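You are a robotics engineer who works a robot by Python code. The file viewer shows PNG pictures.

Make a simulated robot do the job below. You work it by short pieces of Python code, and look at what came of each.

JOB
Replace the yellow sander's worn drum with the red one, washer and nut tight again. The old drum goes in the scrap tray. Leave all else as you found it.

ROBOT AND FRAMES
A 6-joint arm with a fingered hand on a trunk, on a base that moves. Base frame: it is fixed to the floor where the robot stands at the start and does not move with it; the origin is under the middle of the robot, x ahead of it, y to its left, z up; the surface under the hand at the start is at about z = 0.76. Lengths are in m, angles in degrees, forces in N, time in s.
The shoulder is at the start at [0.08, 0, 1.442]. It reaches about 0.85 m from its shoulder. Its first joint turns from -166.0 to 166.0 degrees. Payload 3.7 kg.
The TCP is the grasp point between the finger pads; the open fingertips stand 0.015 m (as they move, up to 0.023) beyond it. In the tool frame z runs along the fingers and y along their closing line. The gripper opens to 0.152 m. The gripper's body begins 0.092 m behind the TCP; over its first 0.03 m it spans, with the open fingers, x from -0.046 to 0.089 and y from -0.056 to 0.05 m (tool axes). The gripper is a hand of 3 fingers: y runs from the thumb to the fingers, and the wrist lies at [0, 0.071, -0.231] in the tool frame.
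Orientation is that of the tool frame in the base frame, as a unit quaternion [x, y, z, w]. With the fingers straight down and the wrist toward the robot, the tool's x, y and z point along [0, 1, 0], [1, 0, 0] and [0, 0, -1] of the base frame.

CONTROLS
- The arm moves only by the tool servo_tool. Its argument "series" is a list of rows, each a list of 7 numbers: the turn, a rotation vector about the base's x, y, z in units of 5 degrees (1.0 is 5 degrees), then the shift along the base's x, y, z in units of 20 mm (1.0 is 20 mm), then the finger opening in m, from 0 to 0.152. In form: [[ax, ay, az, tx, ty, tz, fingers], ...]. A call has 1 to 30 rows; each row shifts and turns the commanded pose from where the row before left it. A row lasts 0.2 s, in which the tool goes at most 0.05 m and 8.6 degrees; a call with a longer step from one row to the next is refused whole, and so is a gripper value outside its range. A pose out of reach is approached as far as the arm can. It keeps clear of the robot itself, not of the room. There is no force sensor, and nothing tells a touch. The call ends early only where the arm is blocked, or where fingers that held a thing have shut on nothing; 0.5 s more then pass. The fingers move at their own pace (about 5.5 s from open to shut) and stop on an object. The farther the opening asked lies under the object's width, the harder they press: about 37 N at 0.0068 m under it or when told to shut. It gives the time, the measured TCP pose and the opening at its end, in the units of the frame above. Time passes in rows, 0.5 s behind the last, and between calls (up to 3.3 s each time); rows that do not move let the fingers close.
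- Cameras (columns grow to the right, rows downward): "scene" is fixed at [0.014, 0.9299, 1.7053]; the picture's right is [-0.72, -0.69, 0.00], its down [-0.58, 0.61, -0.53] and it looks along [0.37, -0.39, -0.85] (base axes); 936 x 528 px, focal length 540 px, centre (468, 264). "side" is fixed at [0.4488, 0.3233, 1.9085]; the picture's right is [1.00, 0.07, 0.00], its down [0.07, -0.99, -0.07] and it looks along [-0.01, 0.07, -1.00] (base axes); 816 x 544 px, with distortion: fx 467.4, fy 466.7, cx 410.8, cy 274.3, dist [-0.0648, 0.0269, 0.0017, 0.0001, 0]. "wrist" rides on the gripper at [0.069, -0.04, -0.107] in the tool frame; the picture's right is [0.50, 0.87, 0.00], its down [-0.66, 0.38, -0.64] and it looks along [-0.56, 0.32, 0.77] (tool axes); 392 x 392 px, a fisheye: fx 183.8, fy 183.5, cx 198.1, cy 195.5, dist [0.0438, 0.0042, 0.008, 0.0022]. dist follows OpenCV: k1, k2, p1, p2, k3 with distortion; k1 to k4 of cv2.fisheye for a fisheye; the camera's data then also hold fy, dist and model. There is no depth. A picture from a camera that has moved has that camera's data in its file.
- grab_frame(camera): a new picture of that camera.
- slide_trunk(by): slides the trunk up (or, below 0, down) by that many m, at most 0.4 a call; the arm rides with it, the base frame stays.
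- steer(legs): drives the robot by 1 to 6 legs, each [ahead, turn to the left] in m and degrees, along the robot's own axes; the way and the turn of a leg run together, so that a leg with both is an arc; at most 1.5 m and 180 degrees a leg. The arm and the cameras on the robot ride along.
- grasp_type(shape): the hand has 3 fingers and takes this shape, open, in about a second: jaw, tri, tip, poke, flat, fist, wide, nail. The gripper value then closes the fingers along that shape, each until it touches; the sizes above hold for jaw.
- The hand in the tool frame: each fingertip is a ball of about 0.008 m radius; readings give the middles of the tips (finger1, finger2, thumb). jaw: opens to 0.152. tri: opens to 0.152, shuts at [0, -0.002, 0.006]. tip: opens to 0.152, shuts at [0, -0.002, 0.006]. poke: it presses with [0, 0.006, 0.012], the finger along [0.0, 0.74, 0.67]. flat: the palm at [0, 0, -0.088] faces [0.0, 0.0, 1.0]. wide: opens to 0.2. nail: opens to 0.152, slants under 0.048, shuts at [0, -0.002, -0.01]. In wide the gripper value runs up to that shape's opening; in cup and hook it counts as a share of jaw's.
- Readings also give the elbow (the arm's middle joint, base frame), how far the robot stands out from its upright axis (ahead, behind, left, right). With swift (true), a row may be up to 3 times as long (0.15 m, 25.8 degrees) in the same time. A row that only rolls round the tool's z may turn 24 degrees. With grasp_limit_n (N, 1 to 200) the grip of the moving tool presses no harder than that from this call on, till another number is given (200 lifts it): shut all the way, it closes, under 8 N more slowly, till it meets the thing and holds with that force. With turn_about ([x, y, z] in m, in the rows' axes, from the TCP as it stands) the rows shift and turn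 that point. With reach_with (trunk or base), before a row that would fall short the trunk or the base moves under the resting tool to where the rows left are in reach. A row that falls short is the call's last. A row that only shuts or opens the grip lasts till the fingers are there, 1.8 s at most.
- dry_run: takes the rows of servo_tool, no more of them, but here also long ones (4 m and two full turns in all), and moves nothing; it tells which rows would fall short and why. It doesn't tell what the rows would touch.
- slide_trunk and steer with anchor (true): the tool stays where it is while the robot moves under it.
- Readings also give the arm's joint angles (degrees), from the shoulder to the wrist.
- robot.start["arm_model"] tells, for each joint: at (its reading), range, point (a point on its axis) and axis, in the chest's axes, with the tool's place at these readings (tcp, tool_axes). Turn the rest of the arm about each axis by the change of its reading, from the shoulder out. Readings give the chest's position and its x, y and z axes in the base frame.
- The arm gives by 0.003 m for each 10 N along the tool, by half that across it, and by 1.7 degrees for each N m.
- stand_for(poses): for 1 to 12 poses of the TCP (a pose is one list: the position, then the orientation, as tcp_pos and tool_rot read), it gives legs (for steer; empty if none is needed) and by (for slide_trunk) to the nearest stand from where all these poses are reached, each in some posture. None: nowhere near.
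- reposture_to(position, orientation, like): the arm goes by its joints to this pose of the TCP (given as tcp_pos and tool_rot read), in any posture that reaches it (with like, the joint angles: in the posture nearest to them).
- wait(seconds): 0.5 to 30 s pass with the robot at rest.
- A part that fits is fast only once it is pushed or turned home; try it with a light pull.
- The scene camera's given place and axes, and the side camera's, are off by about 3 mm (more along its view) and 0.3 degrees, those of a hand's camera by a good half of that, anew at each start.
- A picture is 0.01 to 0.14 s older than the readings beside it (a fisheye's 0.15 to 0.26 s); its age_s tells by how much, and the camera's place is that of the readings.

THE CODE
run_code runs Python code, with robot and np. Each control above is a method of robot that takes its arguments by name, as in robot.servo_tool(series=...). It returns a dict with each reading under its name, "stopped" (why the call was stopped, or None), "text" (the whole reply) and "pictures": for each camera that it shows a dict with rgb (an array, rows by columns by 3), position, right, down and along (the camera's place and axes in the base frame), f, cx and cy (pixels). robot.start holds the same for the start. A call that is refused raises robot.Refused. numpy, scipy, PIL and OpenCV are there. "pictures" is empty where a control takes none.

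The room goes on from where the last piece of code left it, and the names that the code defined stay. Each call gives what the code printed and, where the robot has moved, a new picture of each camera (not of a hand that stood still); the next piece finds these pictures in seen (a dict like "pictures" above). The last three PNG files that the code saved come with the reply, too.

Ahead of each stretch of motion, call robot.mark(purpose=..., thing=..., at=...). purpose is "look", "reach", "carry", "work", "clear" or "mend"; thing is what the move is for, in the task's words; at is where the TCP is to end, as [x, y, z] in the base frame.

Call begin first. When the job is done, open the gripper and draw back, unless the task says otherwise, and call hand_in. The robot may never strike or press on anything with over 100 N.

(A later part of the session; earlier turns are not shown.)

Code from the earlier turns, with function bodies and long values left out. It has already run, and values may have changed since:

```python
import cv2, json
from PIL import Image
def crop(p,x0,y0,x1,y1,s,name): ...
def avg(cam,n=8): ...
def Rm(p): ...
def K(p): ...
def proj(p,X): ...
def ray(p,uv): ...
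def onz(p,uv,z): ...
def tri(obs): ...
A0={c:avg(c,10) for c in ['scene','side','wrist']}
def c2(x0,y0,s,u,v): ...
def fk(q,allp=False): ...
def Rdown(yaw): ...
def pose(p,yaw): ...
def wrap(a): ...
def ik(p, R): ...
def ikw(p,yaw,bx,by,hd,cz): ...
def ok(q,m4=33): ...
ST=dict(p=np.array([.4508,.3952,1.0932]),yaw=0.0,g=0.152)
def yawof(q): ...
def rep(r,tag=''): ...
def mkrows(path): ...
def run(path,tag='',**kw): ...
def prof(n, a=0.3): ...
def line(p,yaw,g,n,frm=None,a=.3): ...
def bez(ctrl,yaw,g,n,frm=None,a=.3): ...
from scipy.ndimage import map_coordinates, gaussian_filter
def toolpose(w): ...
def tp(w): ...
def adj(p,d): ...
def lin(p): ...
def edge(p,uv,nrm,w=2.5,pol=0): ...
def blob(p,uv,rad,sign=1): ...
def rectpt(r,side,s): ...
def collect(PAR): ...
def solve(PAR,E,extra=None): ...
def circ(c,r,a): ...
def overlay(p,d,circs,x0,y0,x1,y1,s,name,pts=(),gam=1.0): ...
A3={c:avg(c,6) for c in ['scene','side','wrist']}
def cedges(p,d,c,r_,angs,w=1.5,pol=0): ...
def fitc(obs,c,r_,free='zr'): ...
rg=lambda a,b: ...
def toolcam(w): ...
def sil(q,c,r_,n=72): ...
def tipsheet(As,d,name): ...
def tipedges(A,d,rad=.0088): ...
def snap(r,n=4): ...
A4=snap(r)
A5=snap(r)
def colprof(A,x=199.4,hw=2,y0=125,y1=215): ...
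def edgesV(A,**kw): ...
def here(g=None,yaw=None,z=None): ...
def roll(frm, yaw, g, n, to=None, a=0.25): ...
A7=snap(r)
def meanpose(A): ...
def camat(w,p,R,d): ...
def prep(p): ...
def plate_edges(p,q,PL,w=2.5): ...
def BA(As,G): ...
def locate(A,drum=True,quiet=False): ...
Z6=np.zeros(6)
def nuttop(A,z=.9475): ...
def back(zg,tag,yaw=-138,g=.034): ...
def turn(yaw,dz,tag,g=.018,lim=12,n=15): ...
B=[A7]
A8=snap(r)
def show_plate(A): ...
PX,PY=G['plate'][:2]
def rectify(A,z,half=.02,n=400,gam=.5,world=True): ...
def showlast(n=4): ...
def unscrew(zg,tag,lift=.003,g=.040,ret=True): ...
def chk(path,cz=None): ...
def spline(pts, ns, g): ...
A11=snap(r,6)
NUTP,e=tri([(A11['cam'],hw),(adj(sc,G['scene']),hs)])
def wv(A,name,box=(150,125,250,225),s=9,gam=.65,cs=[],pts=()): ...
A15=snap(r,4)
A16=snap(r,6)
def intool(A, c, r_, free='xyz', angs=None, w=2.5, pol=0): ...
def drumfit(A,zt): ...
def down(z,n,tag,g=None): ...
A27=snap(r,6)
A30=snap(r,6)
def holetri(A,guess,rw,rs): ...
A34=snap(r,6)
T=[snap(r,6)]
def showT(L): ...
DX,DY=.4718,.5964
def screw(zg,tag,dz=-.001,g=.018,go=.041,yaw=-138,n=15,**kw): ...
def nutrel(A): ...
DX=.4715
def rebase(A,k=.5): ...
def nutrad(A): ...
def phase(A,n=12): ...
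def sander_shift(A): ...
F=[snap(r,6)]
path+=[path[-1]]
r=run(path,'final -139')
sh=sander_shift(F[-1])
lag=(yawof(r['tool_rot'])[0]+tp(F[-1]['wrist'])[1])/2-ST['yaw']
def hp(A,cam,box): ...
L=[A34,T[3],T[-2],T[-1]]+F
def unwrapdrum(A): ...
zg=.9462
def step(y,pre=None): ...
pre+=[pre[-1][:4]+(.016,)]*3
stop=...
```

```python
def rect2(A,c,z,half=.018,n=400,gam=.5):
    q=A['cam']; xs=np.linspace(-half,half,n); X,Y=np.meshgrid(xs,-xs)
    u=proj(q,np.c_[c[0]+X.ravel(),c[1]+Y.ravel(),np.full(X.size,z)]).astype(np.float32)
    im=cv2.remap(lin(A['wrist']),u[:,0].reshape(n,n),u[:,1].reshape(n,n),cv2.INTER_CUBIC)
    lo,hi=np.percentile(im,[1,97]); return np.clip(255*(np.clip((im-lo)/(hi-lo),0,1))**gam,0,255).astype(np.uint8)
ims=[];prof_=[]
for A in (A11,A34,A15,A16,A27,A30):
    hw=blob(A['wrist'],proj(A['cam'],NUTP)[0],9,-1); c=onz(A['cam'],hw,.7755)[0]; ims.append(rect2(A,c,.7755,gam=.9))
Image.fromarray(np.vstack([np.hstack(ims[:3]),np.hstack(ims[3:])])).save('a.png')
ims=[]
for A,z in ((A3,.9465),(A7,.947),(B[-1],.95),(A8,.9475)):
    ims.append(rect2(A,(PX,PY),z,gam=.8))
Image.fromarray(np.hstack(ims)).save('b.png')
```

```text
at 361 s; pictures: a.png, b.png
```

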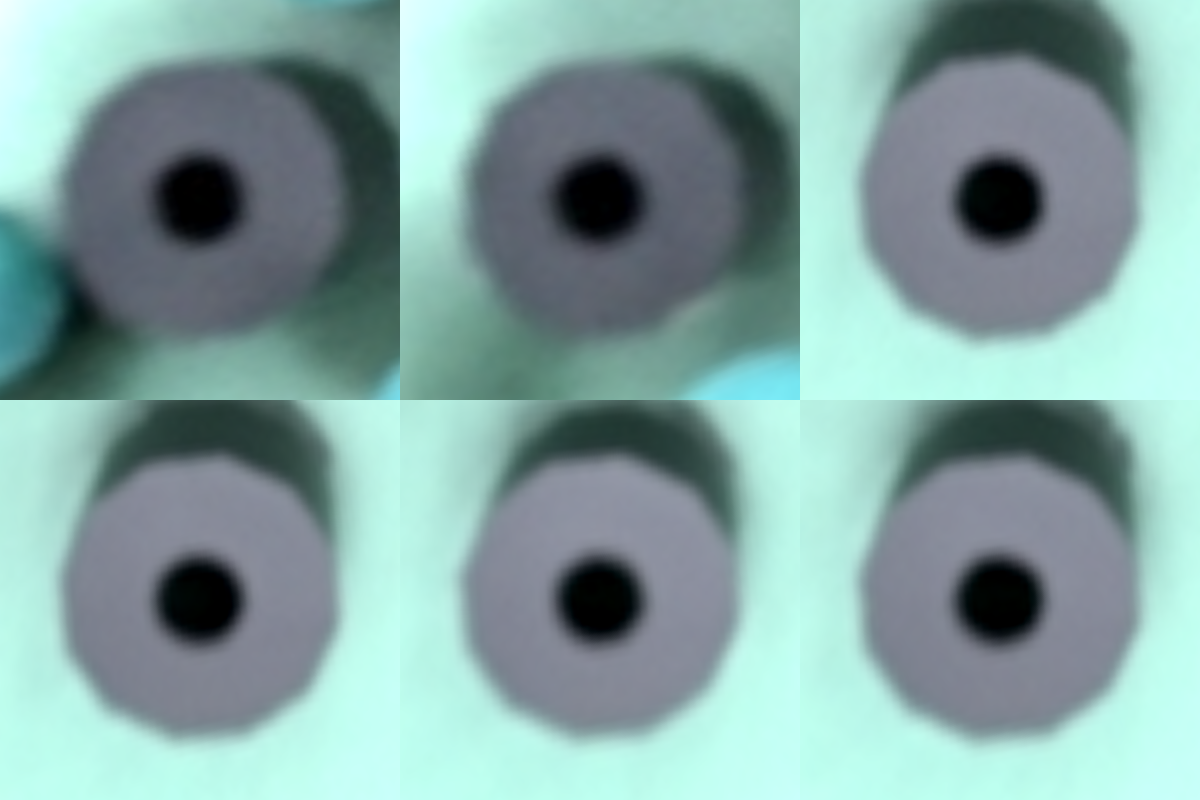

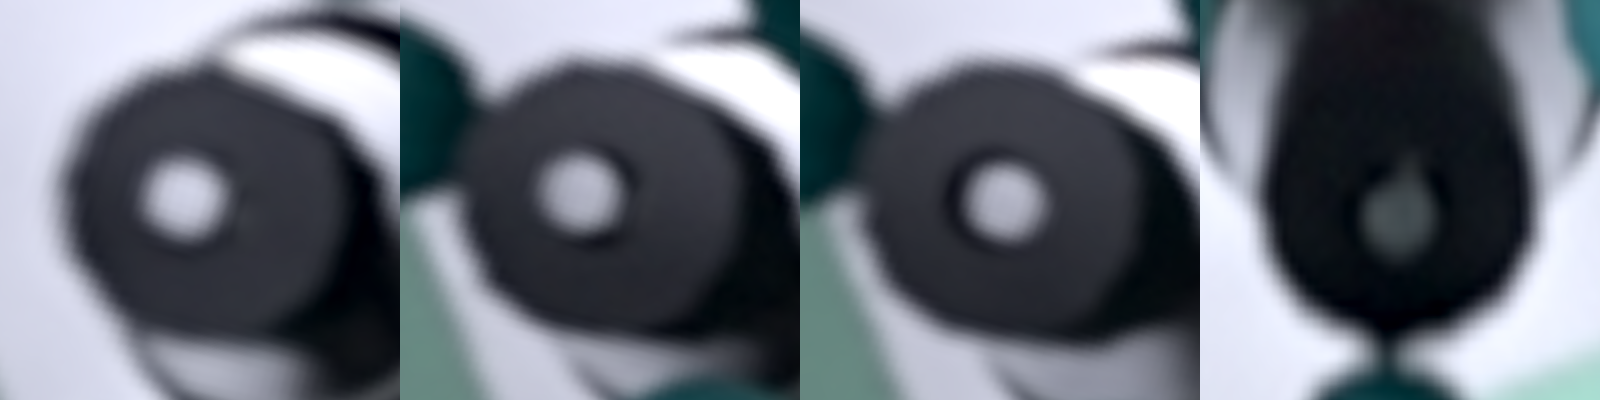

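```python
def step(y,pre=None,n=5):
    path=list(pre) if pre else []
    path+=line([DX,DY,zg],y,.016,n,a=.25,frm=path[-1] if path else None); path+=[path[-1]]
    r=run(path,f'final {y}'); F.append(snap(r,10)); locate(F[-1]); sh=sander_shift(F[-1]); lag=(yawof(r['tool_rot'])[0]+tp(F[-1]['wrist'])[1])/2-ST['yaw']; print('   sander',sh,'lag',round(lag,2),'nut',nutrel(F[-1]),phase(F[-1]))
    return lag,sh,r
step(-132,n=4)
Image.fromarray(np.hstack([rect2(A,(PX,PY),.9462,gam=.7) for A in (F[2],F[3],F[5],F[6])])).save('a.png')
```

```text
final -132 t 362.5 stop None tcp [0.4723 0.5961 0.9455] err mm [ 0.8 -0.3 -0.7] yaw -130.86 (cmd -132.0) tilt [-0.17  0.19] open 0.0264
    q [53.4, 21.9, 0.0, 82.9, 15.0, -67.5, 157.6] cz 1.4469 tips [[15.1, 9.2, 4.1], [-14.6, 8.8, 4.0], [-0.2, -16.6, 4.2]]
   cam-derived (array([0.4717, 0.5966, 0.9459]), np.float64(-130.93), array([-0.26,  0.26]))
   pose [0.4724 0.5963 0.9459] minus cmd [ 0.9 -0.1 -0.3] tilt [-0.26  0.22]
   sander (array([-0.21,  0.32]), np.float64(-0.06)) lag 1.11 nut -2.6 (8.0, 0.148)
at 362 s; pictures: scene, wrist, side, a.png
```

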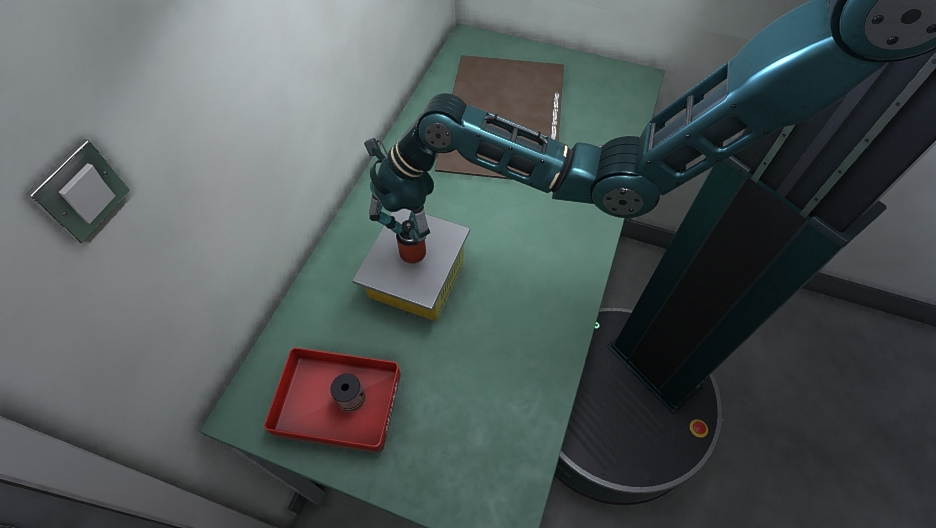

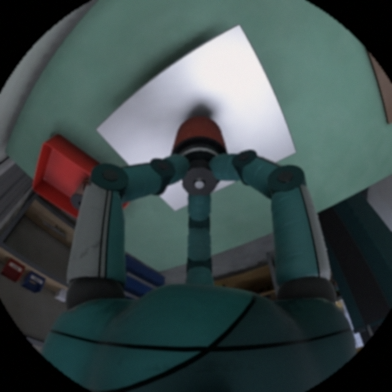

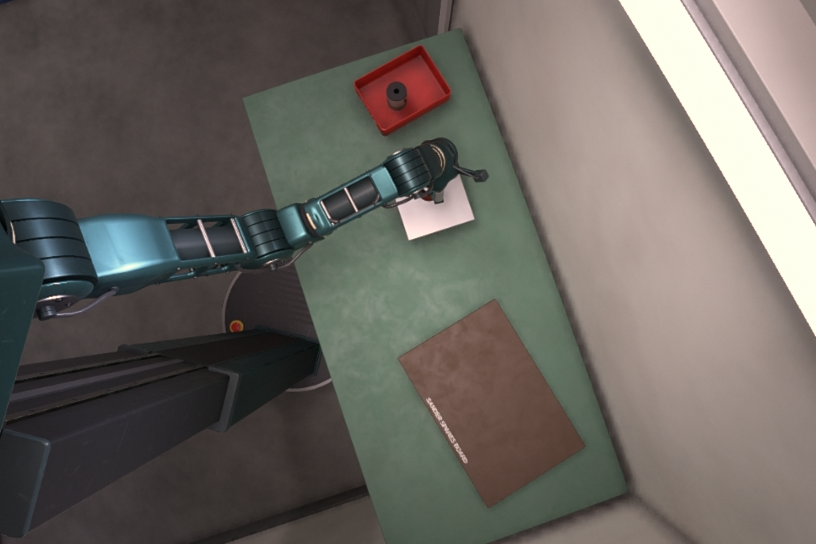

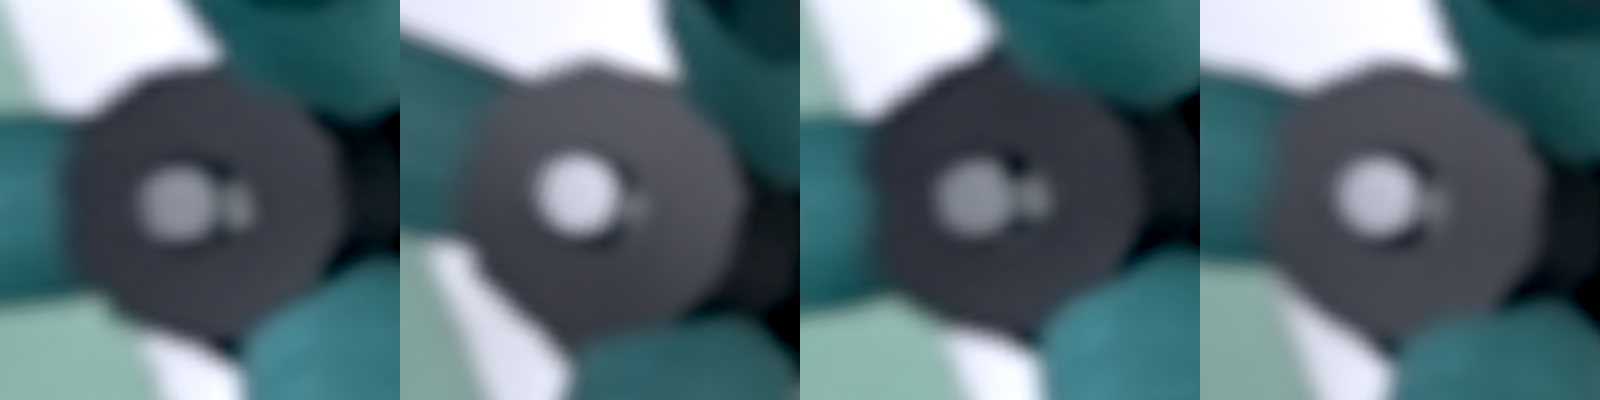

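```python
step(-140.5,n=3)
Image.fromarray(np.hstack([rect2(A,(PX,PY),.9462,gam=.7) for A in (F[3],F[5],F[6],F[7])])).save('a.png')
```

```text
final -140.5 t 363.8 stop None tcp [0.4721 0.5962 0.9455] err mm [ 0.6 -0.2 -0.7] yaw -139.03 (cmd -140.5) tilt [-0.07  0.41] open 0.0267
    q [52.1, 21.2, 0.0, 84.1, 8.7, -66.0, 167.4] cz 1.4466 tips [[15.1, 9.2, 4.1], [-14.6, 8.8, 4.0], [-0.2, -16.6, 4.2]]
   cam-derived (array([0.4717, 0.5967, 0.9459]), np.float64(-139.02), array([-0.07,  0.46]))
   pose [0.4722 0.5963 0.946 ] minus cmd [ 0.7 -0.1 -0.2] tilt [-0.07  0.38]
   sander (array([-0.19,  0.34]), np.float64(-0.08)) lag 1.47 nut -2.7 (2.2, 0.109)
at 364 s; pictures: scene, wrist, side, a.png
```

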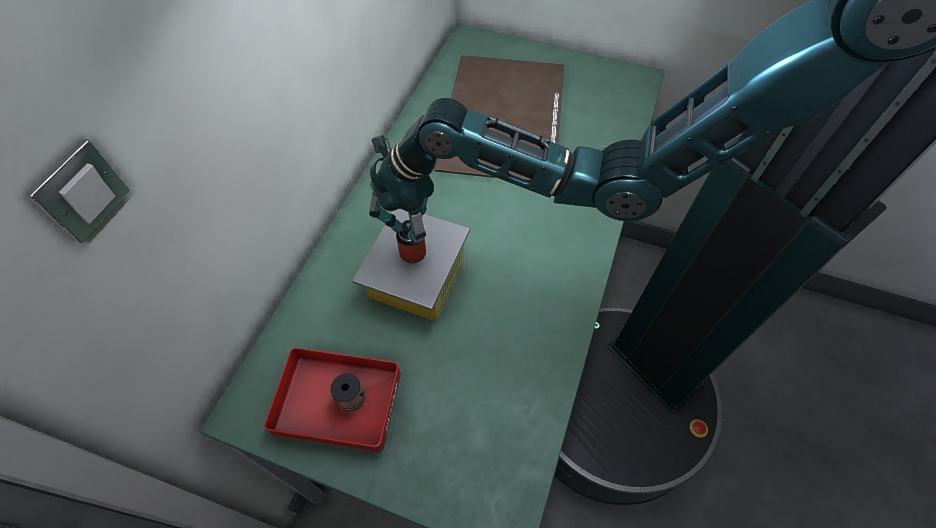

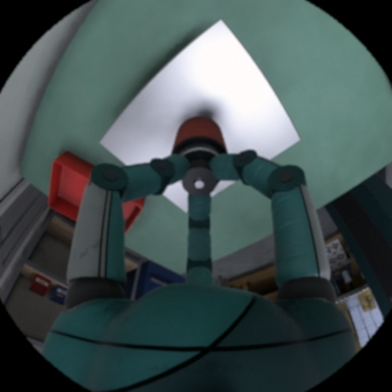

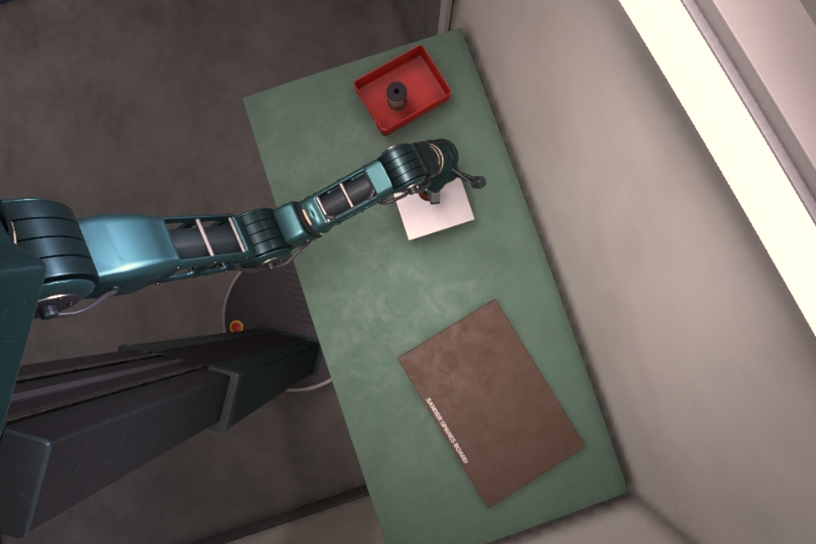

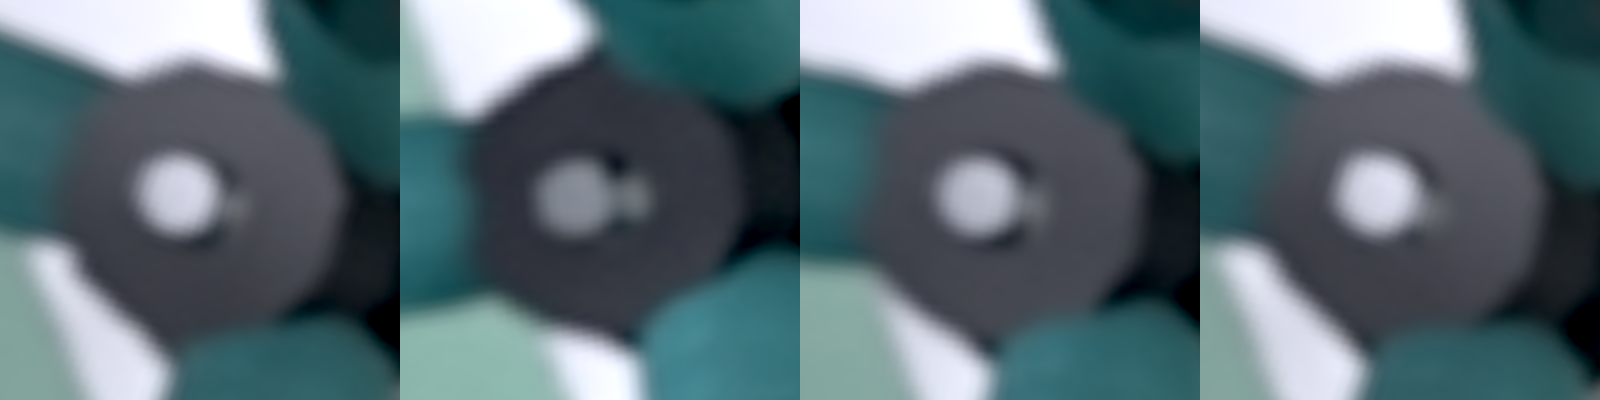

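```python
zg=.9458
pre=[here(.041)]; pre+=roll(pre[-1],-105,.041,4,to=[DX,DY,zg]); pre+=[pre[-1][:4]+(.016,)]*3
r=run(pre,'regrip'); Fb=snap(r,6); locate(Fb); print('free lag',(yawof(r['tool_rot'])[0]+tp(Fb['wrist'])[1])/2-ST['yaw'])
lag,sh,r=step(-122,n=4)
Image.fromarray(np.hstack([rect2(A,(PX,PY),.9462,gam=.7) for A in (F[6],F[7],Fb,F[-1])])).save('a.png')
```

```text
regrip t 367.5 stop None tcp [0.4721 0.597  0.9459] err mm [0.6 0.6 0.1] yaw -104.59 (cmd -105.0) tilt [-0.31  0.27] open 0.0256
    q [56.9, 25.2, 0.0, 77.4, 31.3, -77.1, 128.9] cz 1.4465 tips [[16.9, 9.0, 4.3], [-13.7, 8.6, 4.0], [0.2, -17.9, 4.1]]
   cam-derived (array([0.4724, 0.5962, 0.9455]), np.float64(-104.53), array([-0.34,  0.25]))
   pose [0.4716 0.5958 0.9458] minus cmd [ 0.1 -0.6  0. ] tilt [-0.44  0.22]
free lag 0.43914330962849135
final -122 t 368.7 stop None tcp [0.471  0.5979 0.9452] err mm [-0.5  1.5 -0.6] yaw -120.96 (cmd -122.0) tilt [-0.66  0.18] open 0.0253
    q [54.8, 22.8, 0.0, 81.6, 22.0, -70.9, 146.5] cz 1.4474 tips [[17.3, 9.8, 4.8], [-13.4, 6.9, 2.7], [0.2, -17.9, 4.1]]
   cam-derived (array([0.4691, 0.5973, 0.9454]), np.float64(-120.91), array([-0.59,  0.25]))
   pose [0.4698 0.5964 0.9458] minus cmd [-1.7 -0.   0. ] tilt [-0.59  0.17]
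   sander (array([-0.26,  0.33]), np.float64(-0.03)) lag 1.06 nut -2.4 (4.3, 0.092)
at 369 s; pictures: scene, wrist, side, a.png
```

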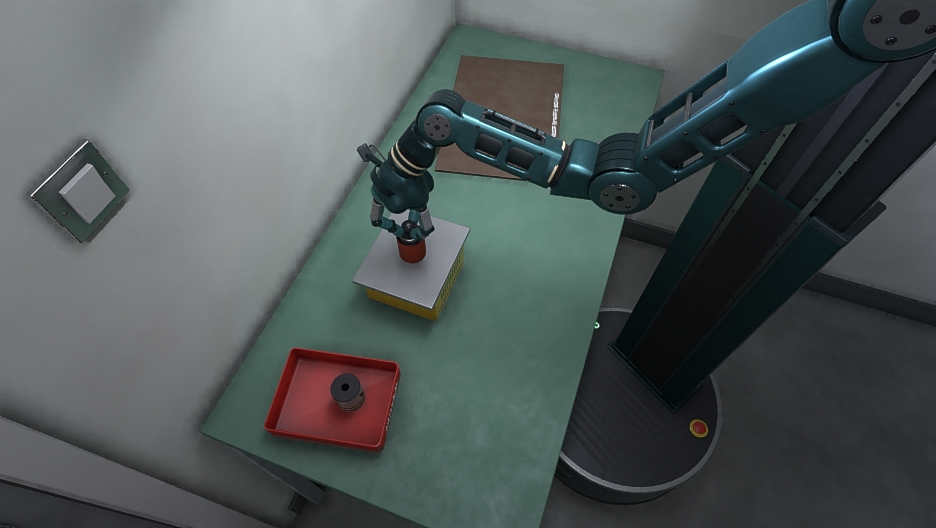

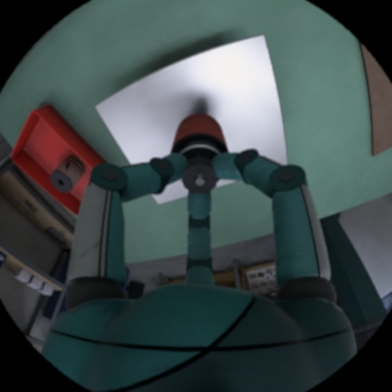

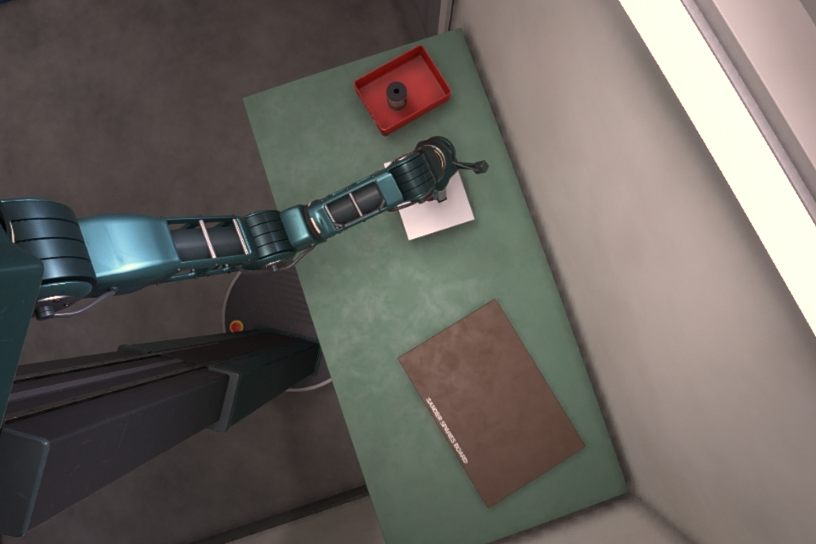

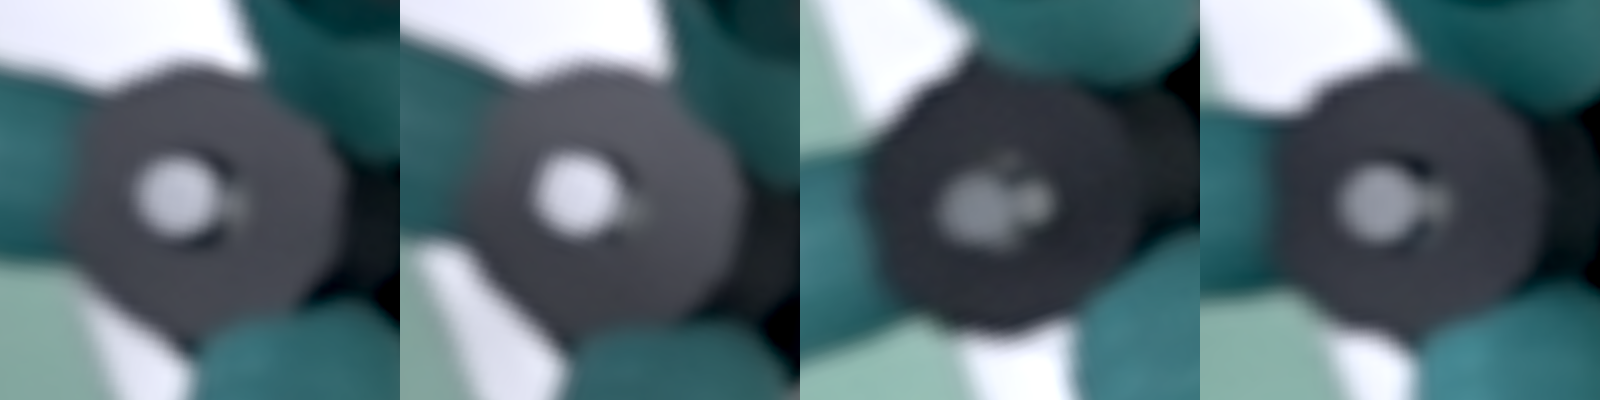

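```python
print(ST)
p=spline([(DX,DY,.985,-122),(.41,.51,1.05,-122)],[4,12],lambda i:.046 if i<4 else .09)
print(np.round(np.array(p),4))
print(chk(p))
```

```text
{'p': array([0.4715, 0.5964, 0.9458]), 'yaw': -122.0, 'g': 0.016}
[[   0.4715    0.5964    0.9502 -122.        0.046 ]
 [   0.4715    0.5964    0.9609 -122.        0.046 ]
 [   0.4715    0.5964    0.9738 -122.        0.046 ]
 [   0.4715    0.5964    0.985  -122.        0.09  ]
 [   0.4689    0.5927    0.9947 -122.        0.09  ]
 [   0.4619    0.5829    1.0053 -122.        0.09  ]
 [   0.452     0.5691    1.0161 -122.        0.09  ]
 [   0.4408    0.5532    1.0265 -122.        0.09  ]
 [   0.4295    0.5373    1.0357 -122.        0.09  ]
 [   0.4196    0.5235    1.0432 -122.        0.09  ]
 [   0.4126    0.5137    1.0482 -122.        0.09  ]
 [   0.41      0.51      1.05   -122.        0.09  ]]
qmin [  55.   15.    0.   83.   20. -100.  148.] qmax [ 63.  24.   0. 119.  25. -71. 152.] max step 0.0221 0.0 dq 5.4
None
at 369 s; pictures: none, as the robot has not moved
```

```python
robot.mark(purpose='clear',thing='nut',at=[.39,.48,1.06])
r=run([here(.046)],'open')
print(r.get('opening'), {k:v for k,v in r.items() if k not in ('pictures','text')})
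p=spline([(DX,DY,.985,-122),(.39,.48,1.06,-122)],[4,12],lambda i:.046 if i<4 else min(.09,.046+.006*(i-3)))
chk(p)
d=robot.dry_run(series=mkrows(p)); print(d['text'])
```

```text
open t 370.5 stop None tcp [0.4738 0.5957 0.947 ] err mm [ 2.3 -0.7  1.2] yaw -121.58 (cmd -122.0) tilt [-0.11  0.03] open 0.0471
    q [54.6, 22.8, 0.0, 81.6, 21.3, -70.2, 147.0] cz 1.4472 tips [[27.4, 15.7, 6.0], [-26.9, 16.2, 6.0], [-0.3, -30.9, 6.7]]
0.0471 {'stopped': None, 'clock': 370.5, 'tcp_pos': [0.4738, 0.5957, 0.947], 'tool_rot': [0.962, -0.272, -0.001, 0.0], 'opening': 0.0471, 'shape': 'jaw', 'fingertips': [[0.0274, 0.0157, 0.006], [-0.0269, 0.0162, 0.006], [-0.0003, -0.0309, 0.0067]], 'joint angles': [54.6, 22.8, 0.0, 81.6, 21.3, -70.2, 147.0], 'elbow': [0.204, 0.4168, 1.1463], "joints allow a turn about the tool's z of": [20.0, -110.0], 'trunk travel left (down, up)': [-0.807, 0.033], 'robot x, y, heading': [0.0399, 0.2699, 80.9], 'stands out': [0.464, 0.268, 0.304, 0.484], 'chest position': [0.0429, 0.2656, 1.4472], 'chest axes': [[0.1541, 0.9881, 0.0], [-0.9881, 0.1541, 0.0001], [0.0001, -0.0001, 1.0]]}
qmin [  55.   12.    0.   83.   20. -105.  148.] qmax [ 67.  24.   0. 126.  28. -71. 152.] max step 0.0288 0.0 dq 6.7
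every row is in reach
fingertips at the last pose, as now bent (base frame): [[0.406, 0.453, 1.054], [0.36, 0.48, 1.054], [0.407, 0.506, 1.054]]
at 371 s; pictures: scene, wrist, side
```

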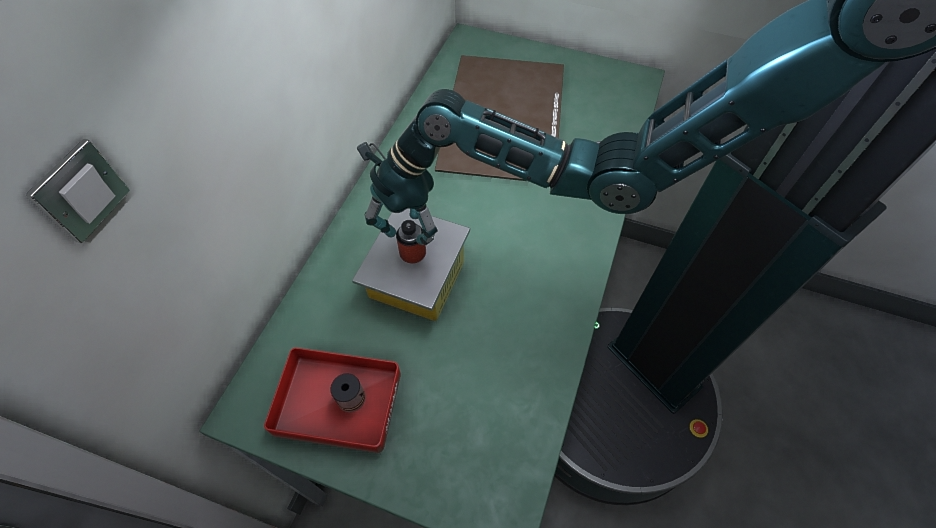

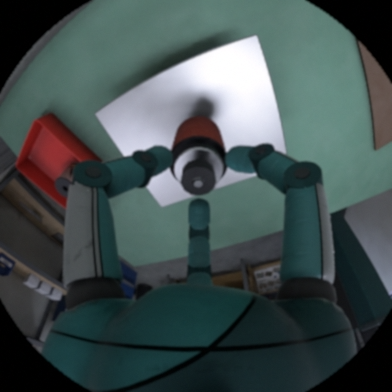

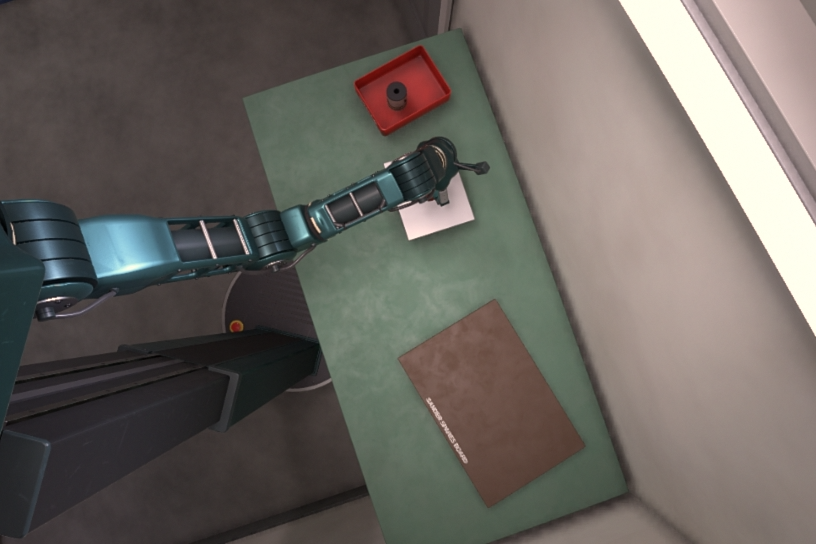

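```python
r=run(p,'back')
```

```text
back t 373.4 stop None tcp [0.3917 0.4795 1.0595] err mm [ 1.7 -0.5 -0.5] yaw -121.43 (cmd -122.0) tilt [-0.08  0.14] open 0.0895
    q [67.4, 12.3, 0.0, 125.1, 28.0, -104.7, 150.6] cz 1.4472 tips [[45.6, 26.9, 5.9], [-46.1, 26.2, 6.0], [0.2, -53.1, 5.9]]
at 373 s; pictures: scene, wrist, side
```

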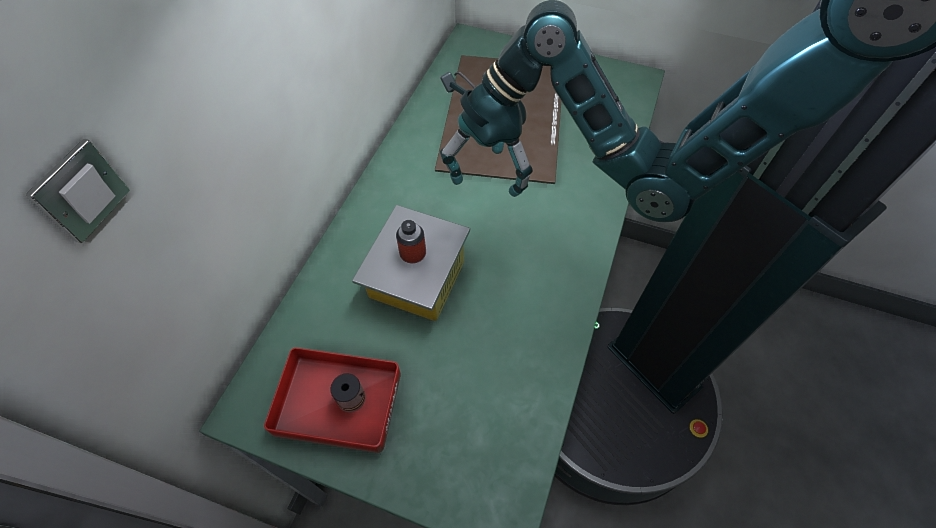

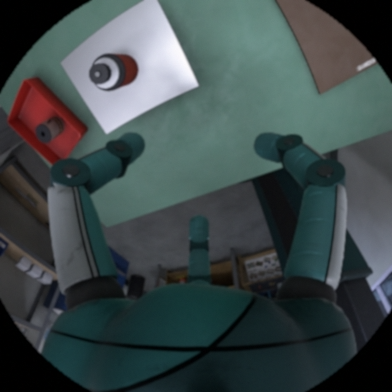

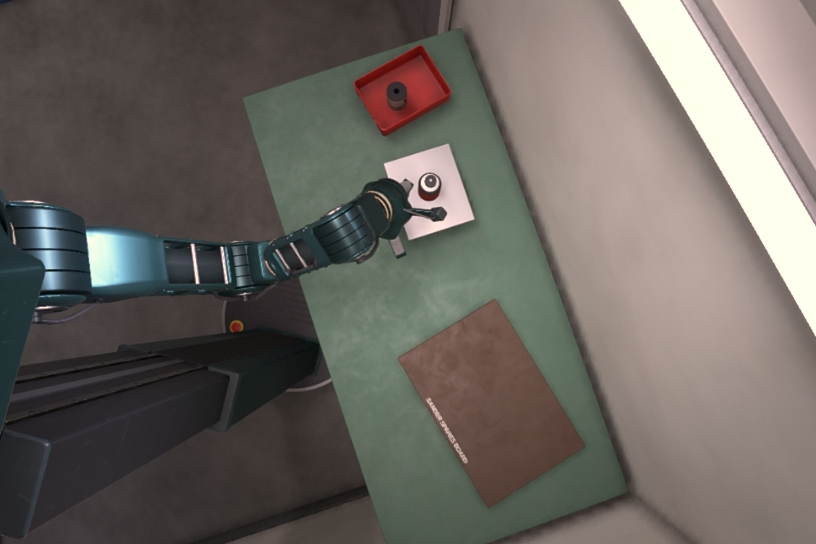

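```python
A={c:avg(c,6) for c in ['scene','side']}
print(sander_shift(A))
a=overlay(A0['scene'],Z6,[],385,210,440,270,10,None,gam=.7); b=overlay(A['scene'],Z6,[],385,210,440,270,10,None,gam=.7)
Image.fromarray(np.hstack([a,b])).save('fin1.png')
Image.fromarray(np.hstack([A0['scene']['rgb'][:,0:700],A['scene']['rgb'][:,0:700]])).save('fin2.png')
Image.fromarray(np.hstack([A0['side']['rgb'][:,200:660],A['side']['rgb'][:,200:660]])).resize((1380,816)).save('fin3.png')
```

```text
(array([-0.18,  0.23]), np.float64(-0.11))
at 373 s; pictures: fin1.png, fin2.png, fin3.png
```

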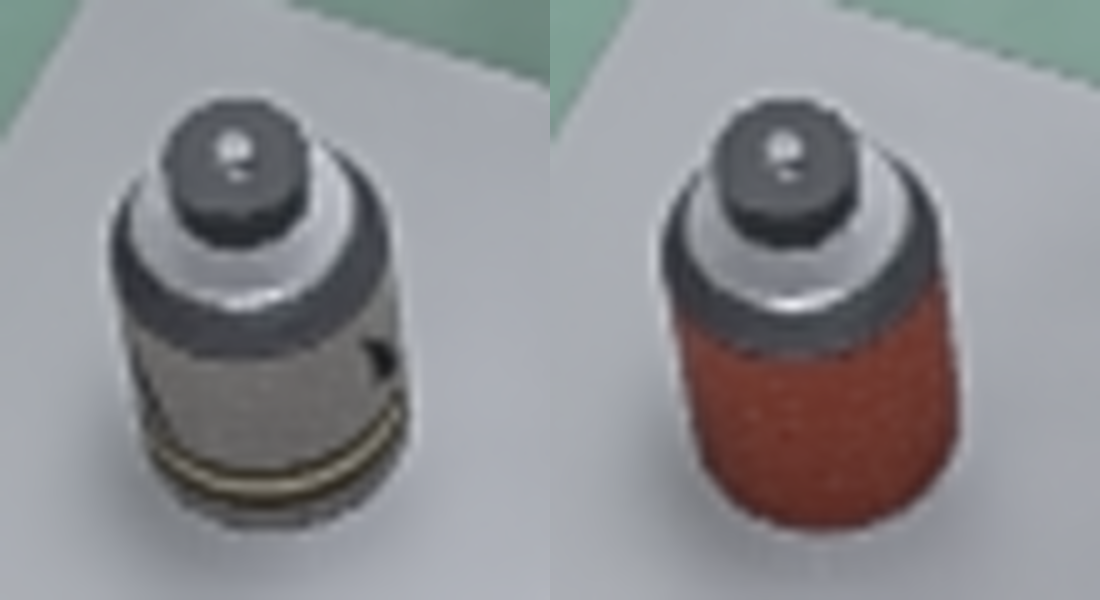

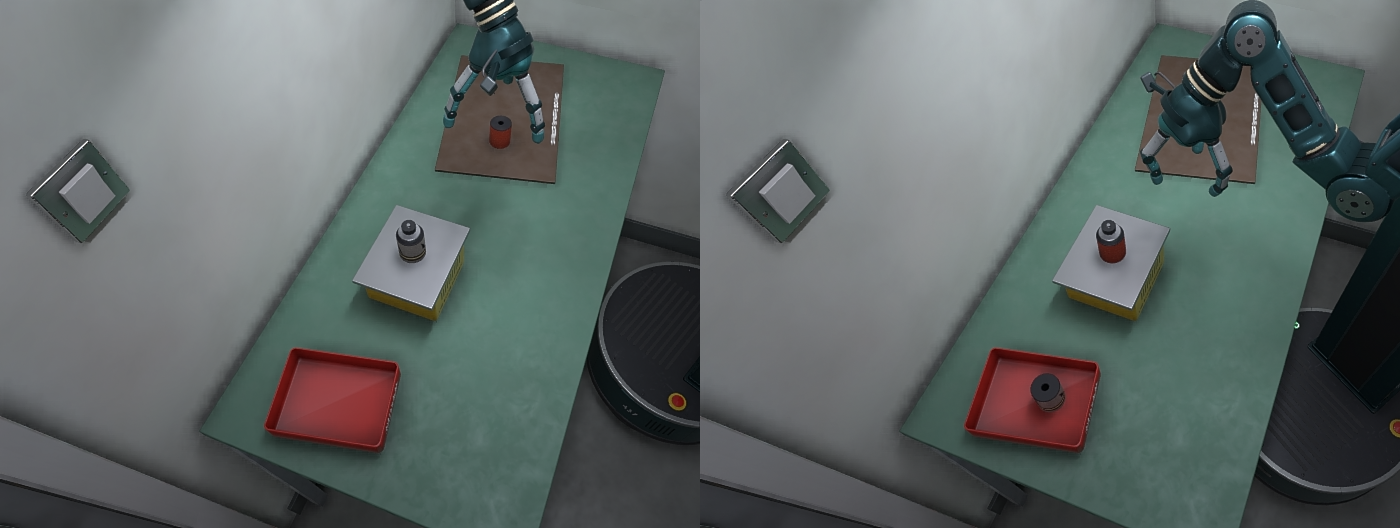

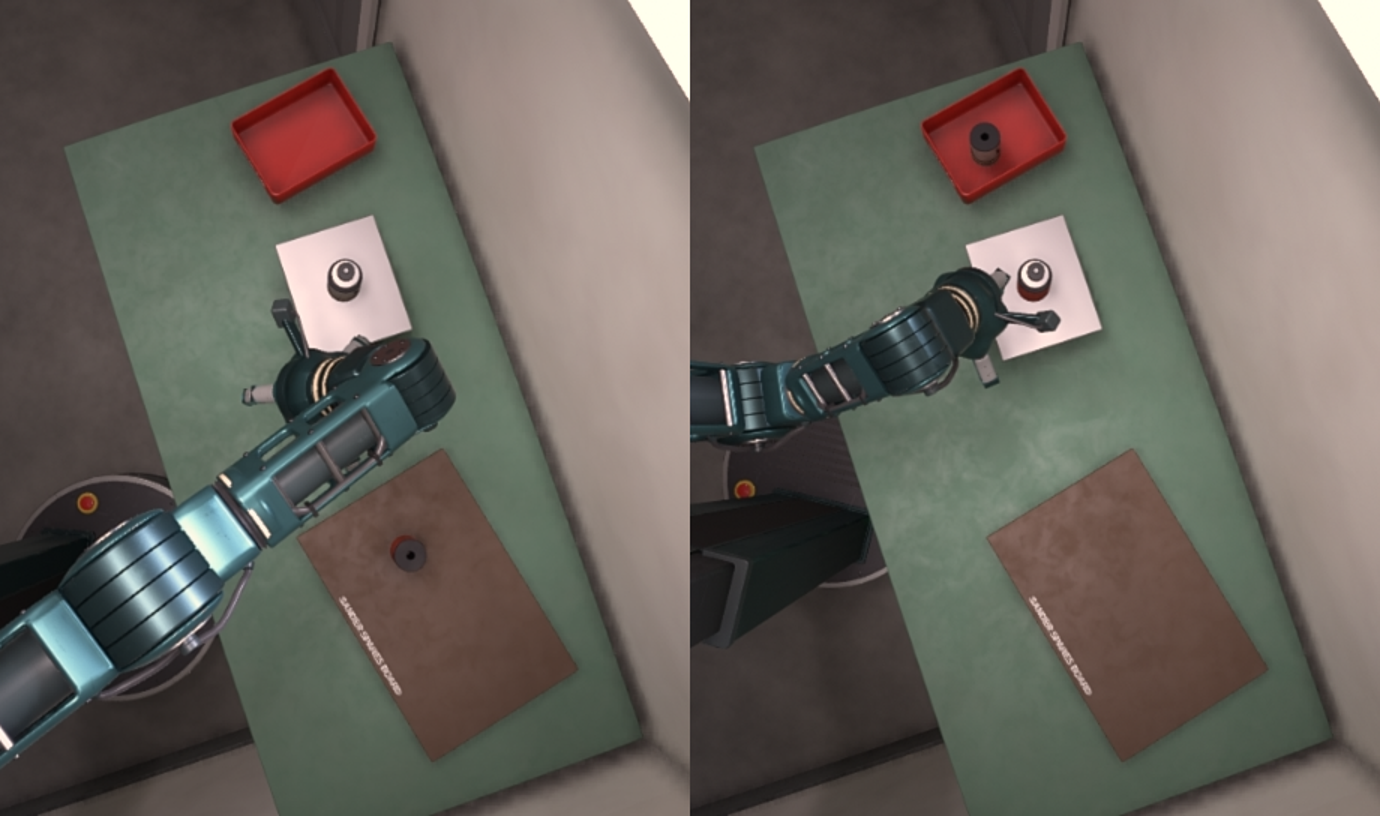

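Request:
hand_in()

```text
Handed in.
```

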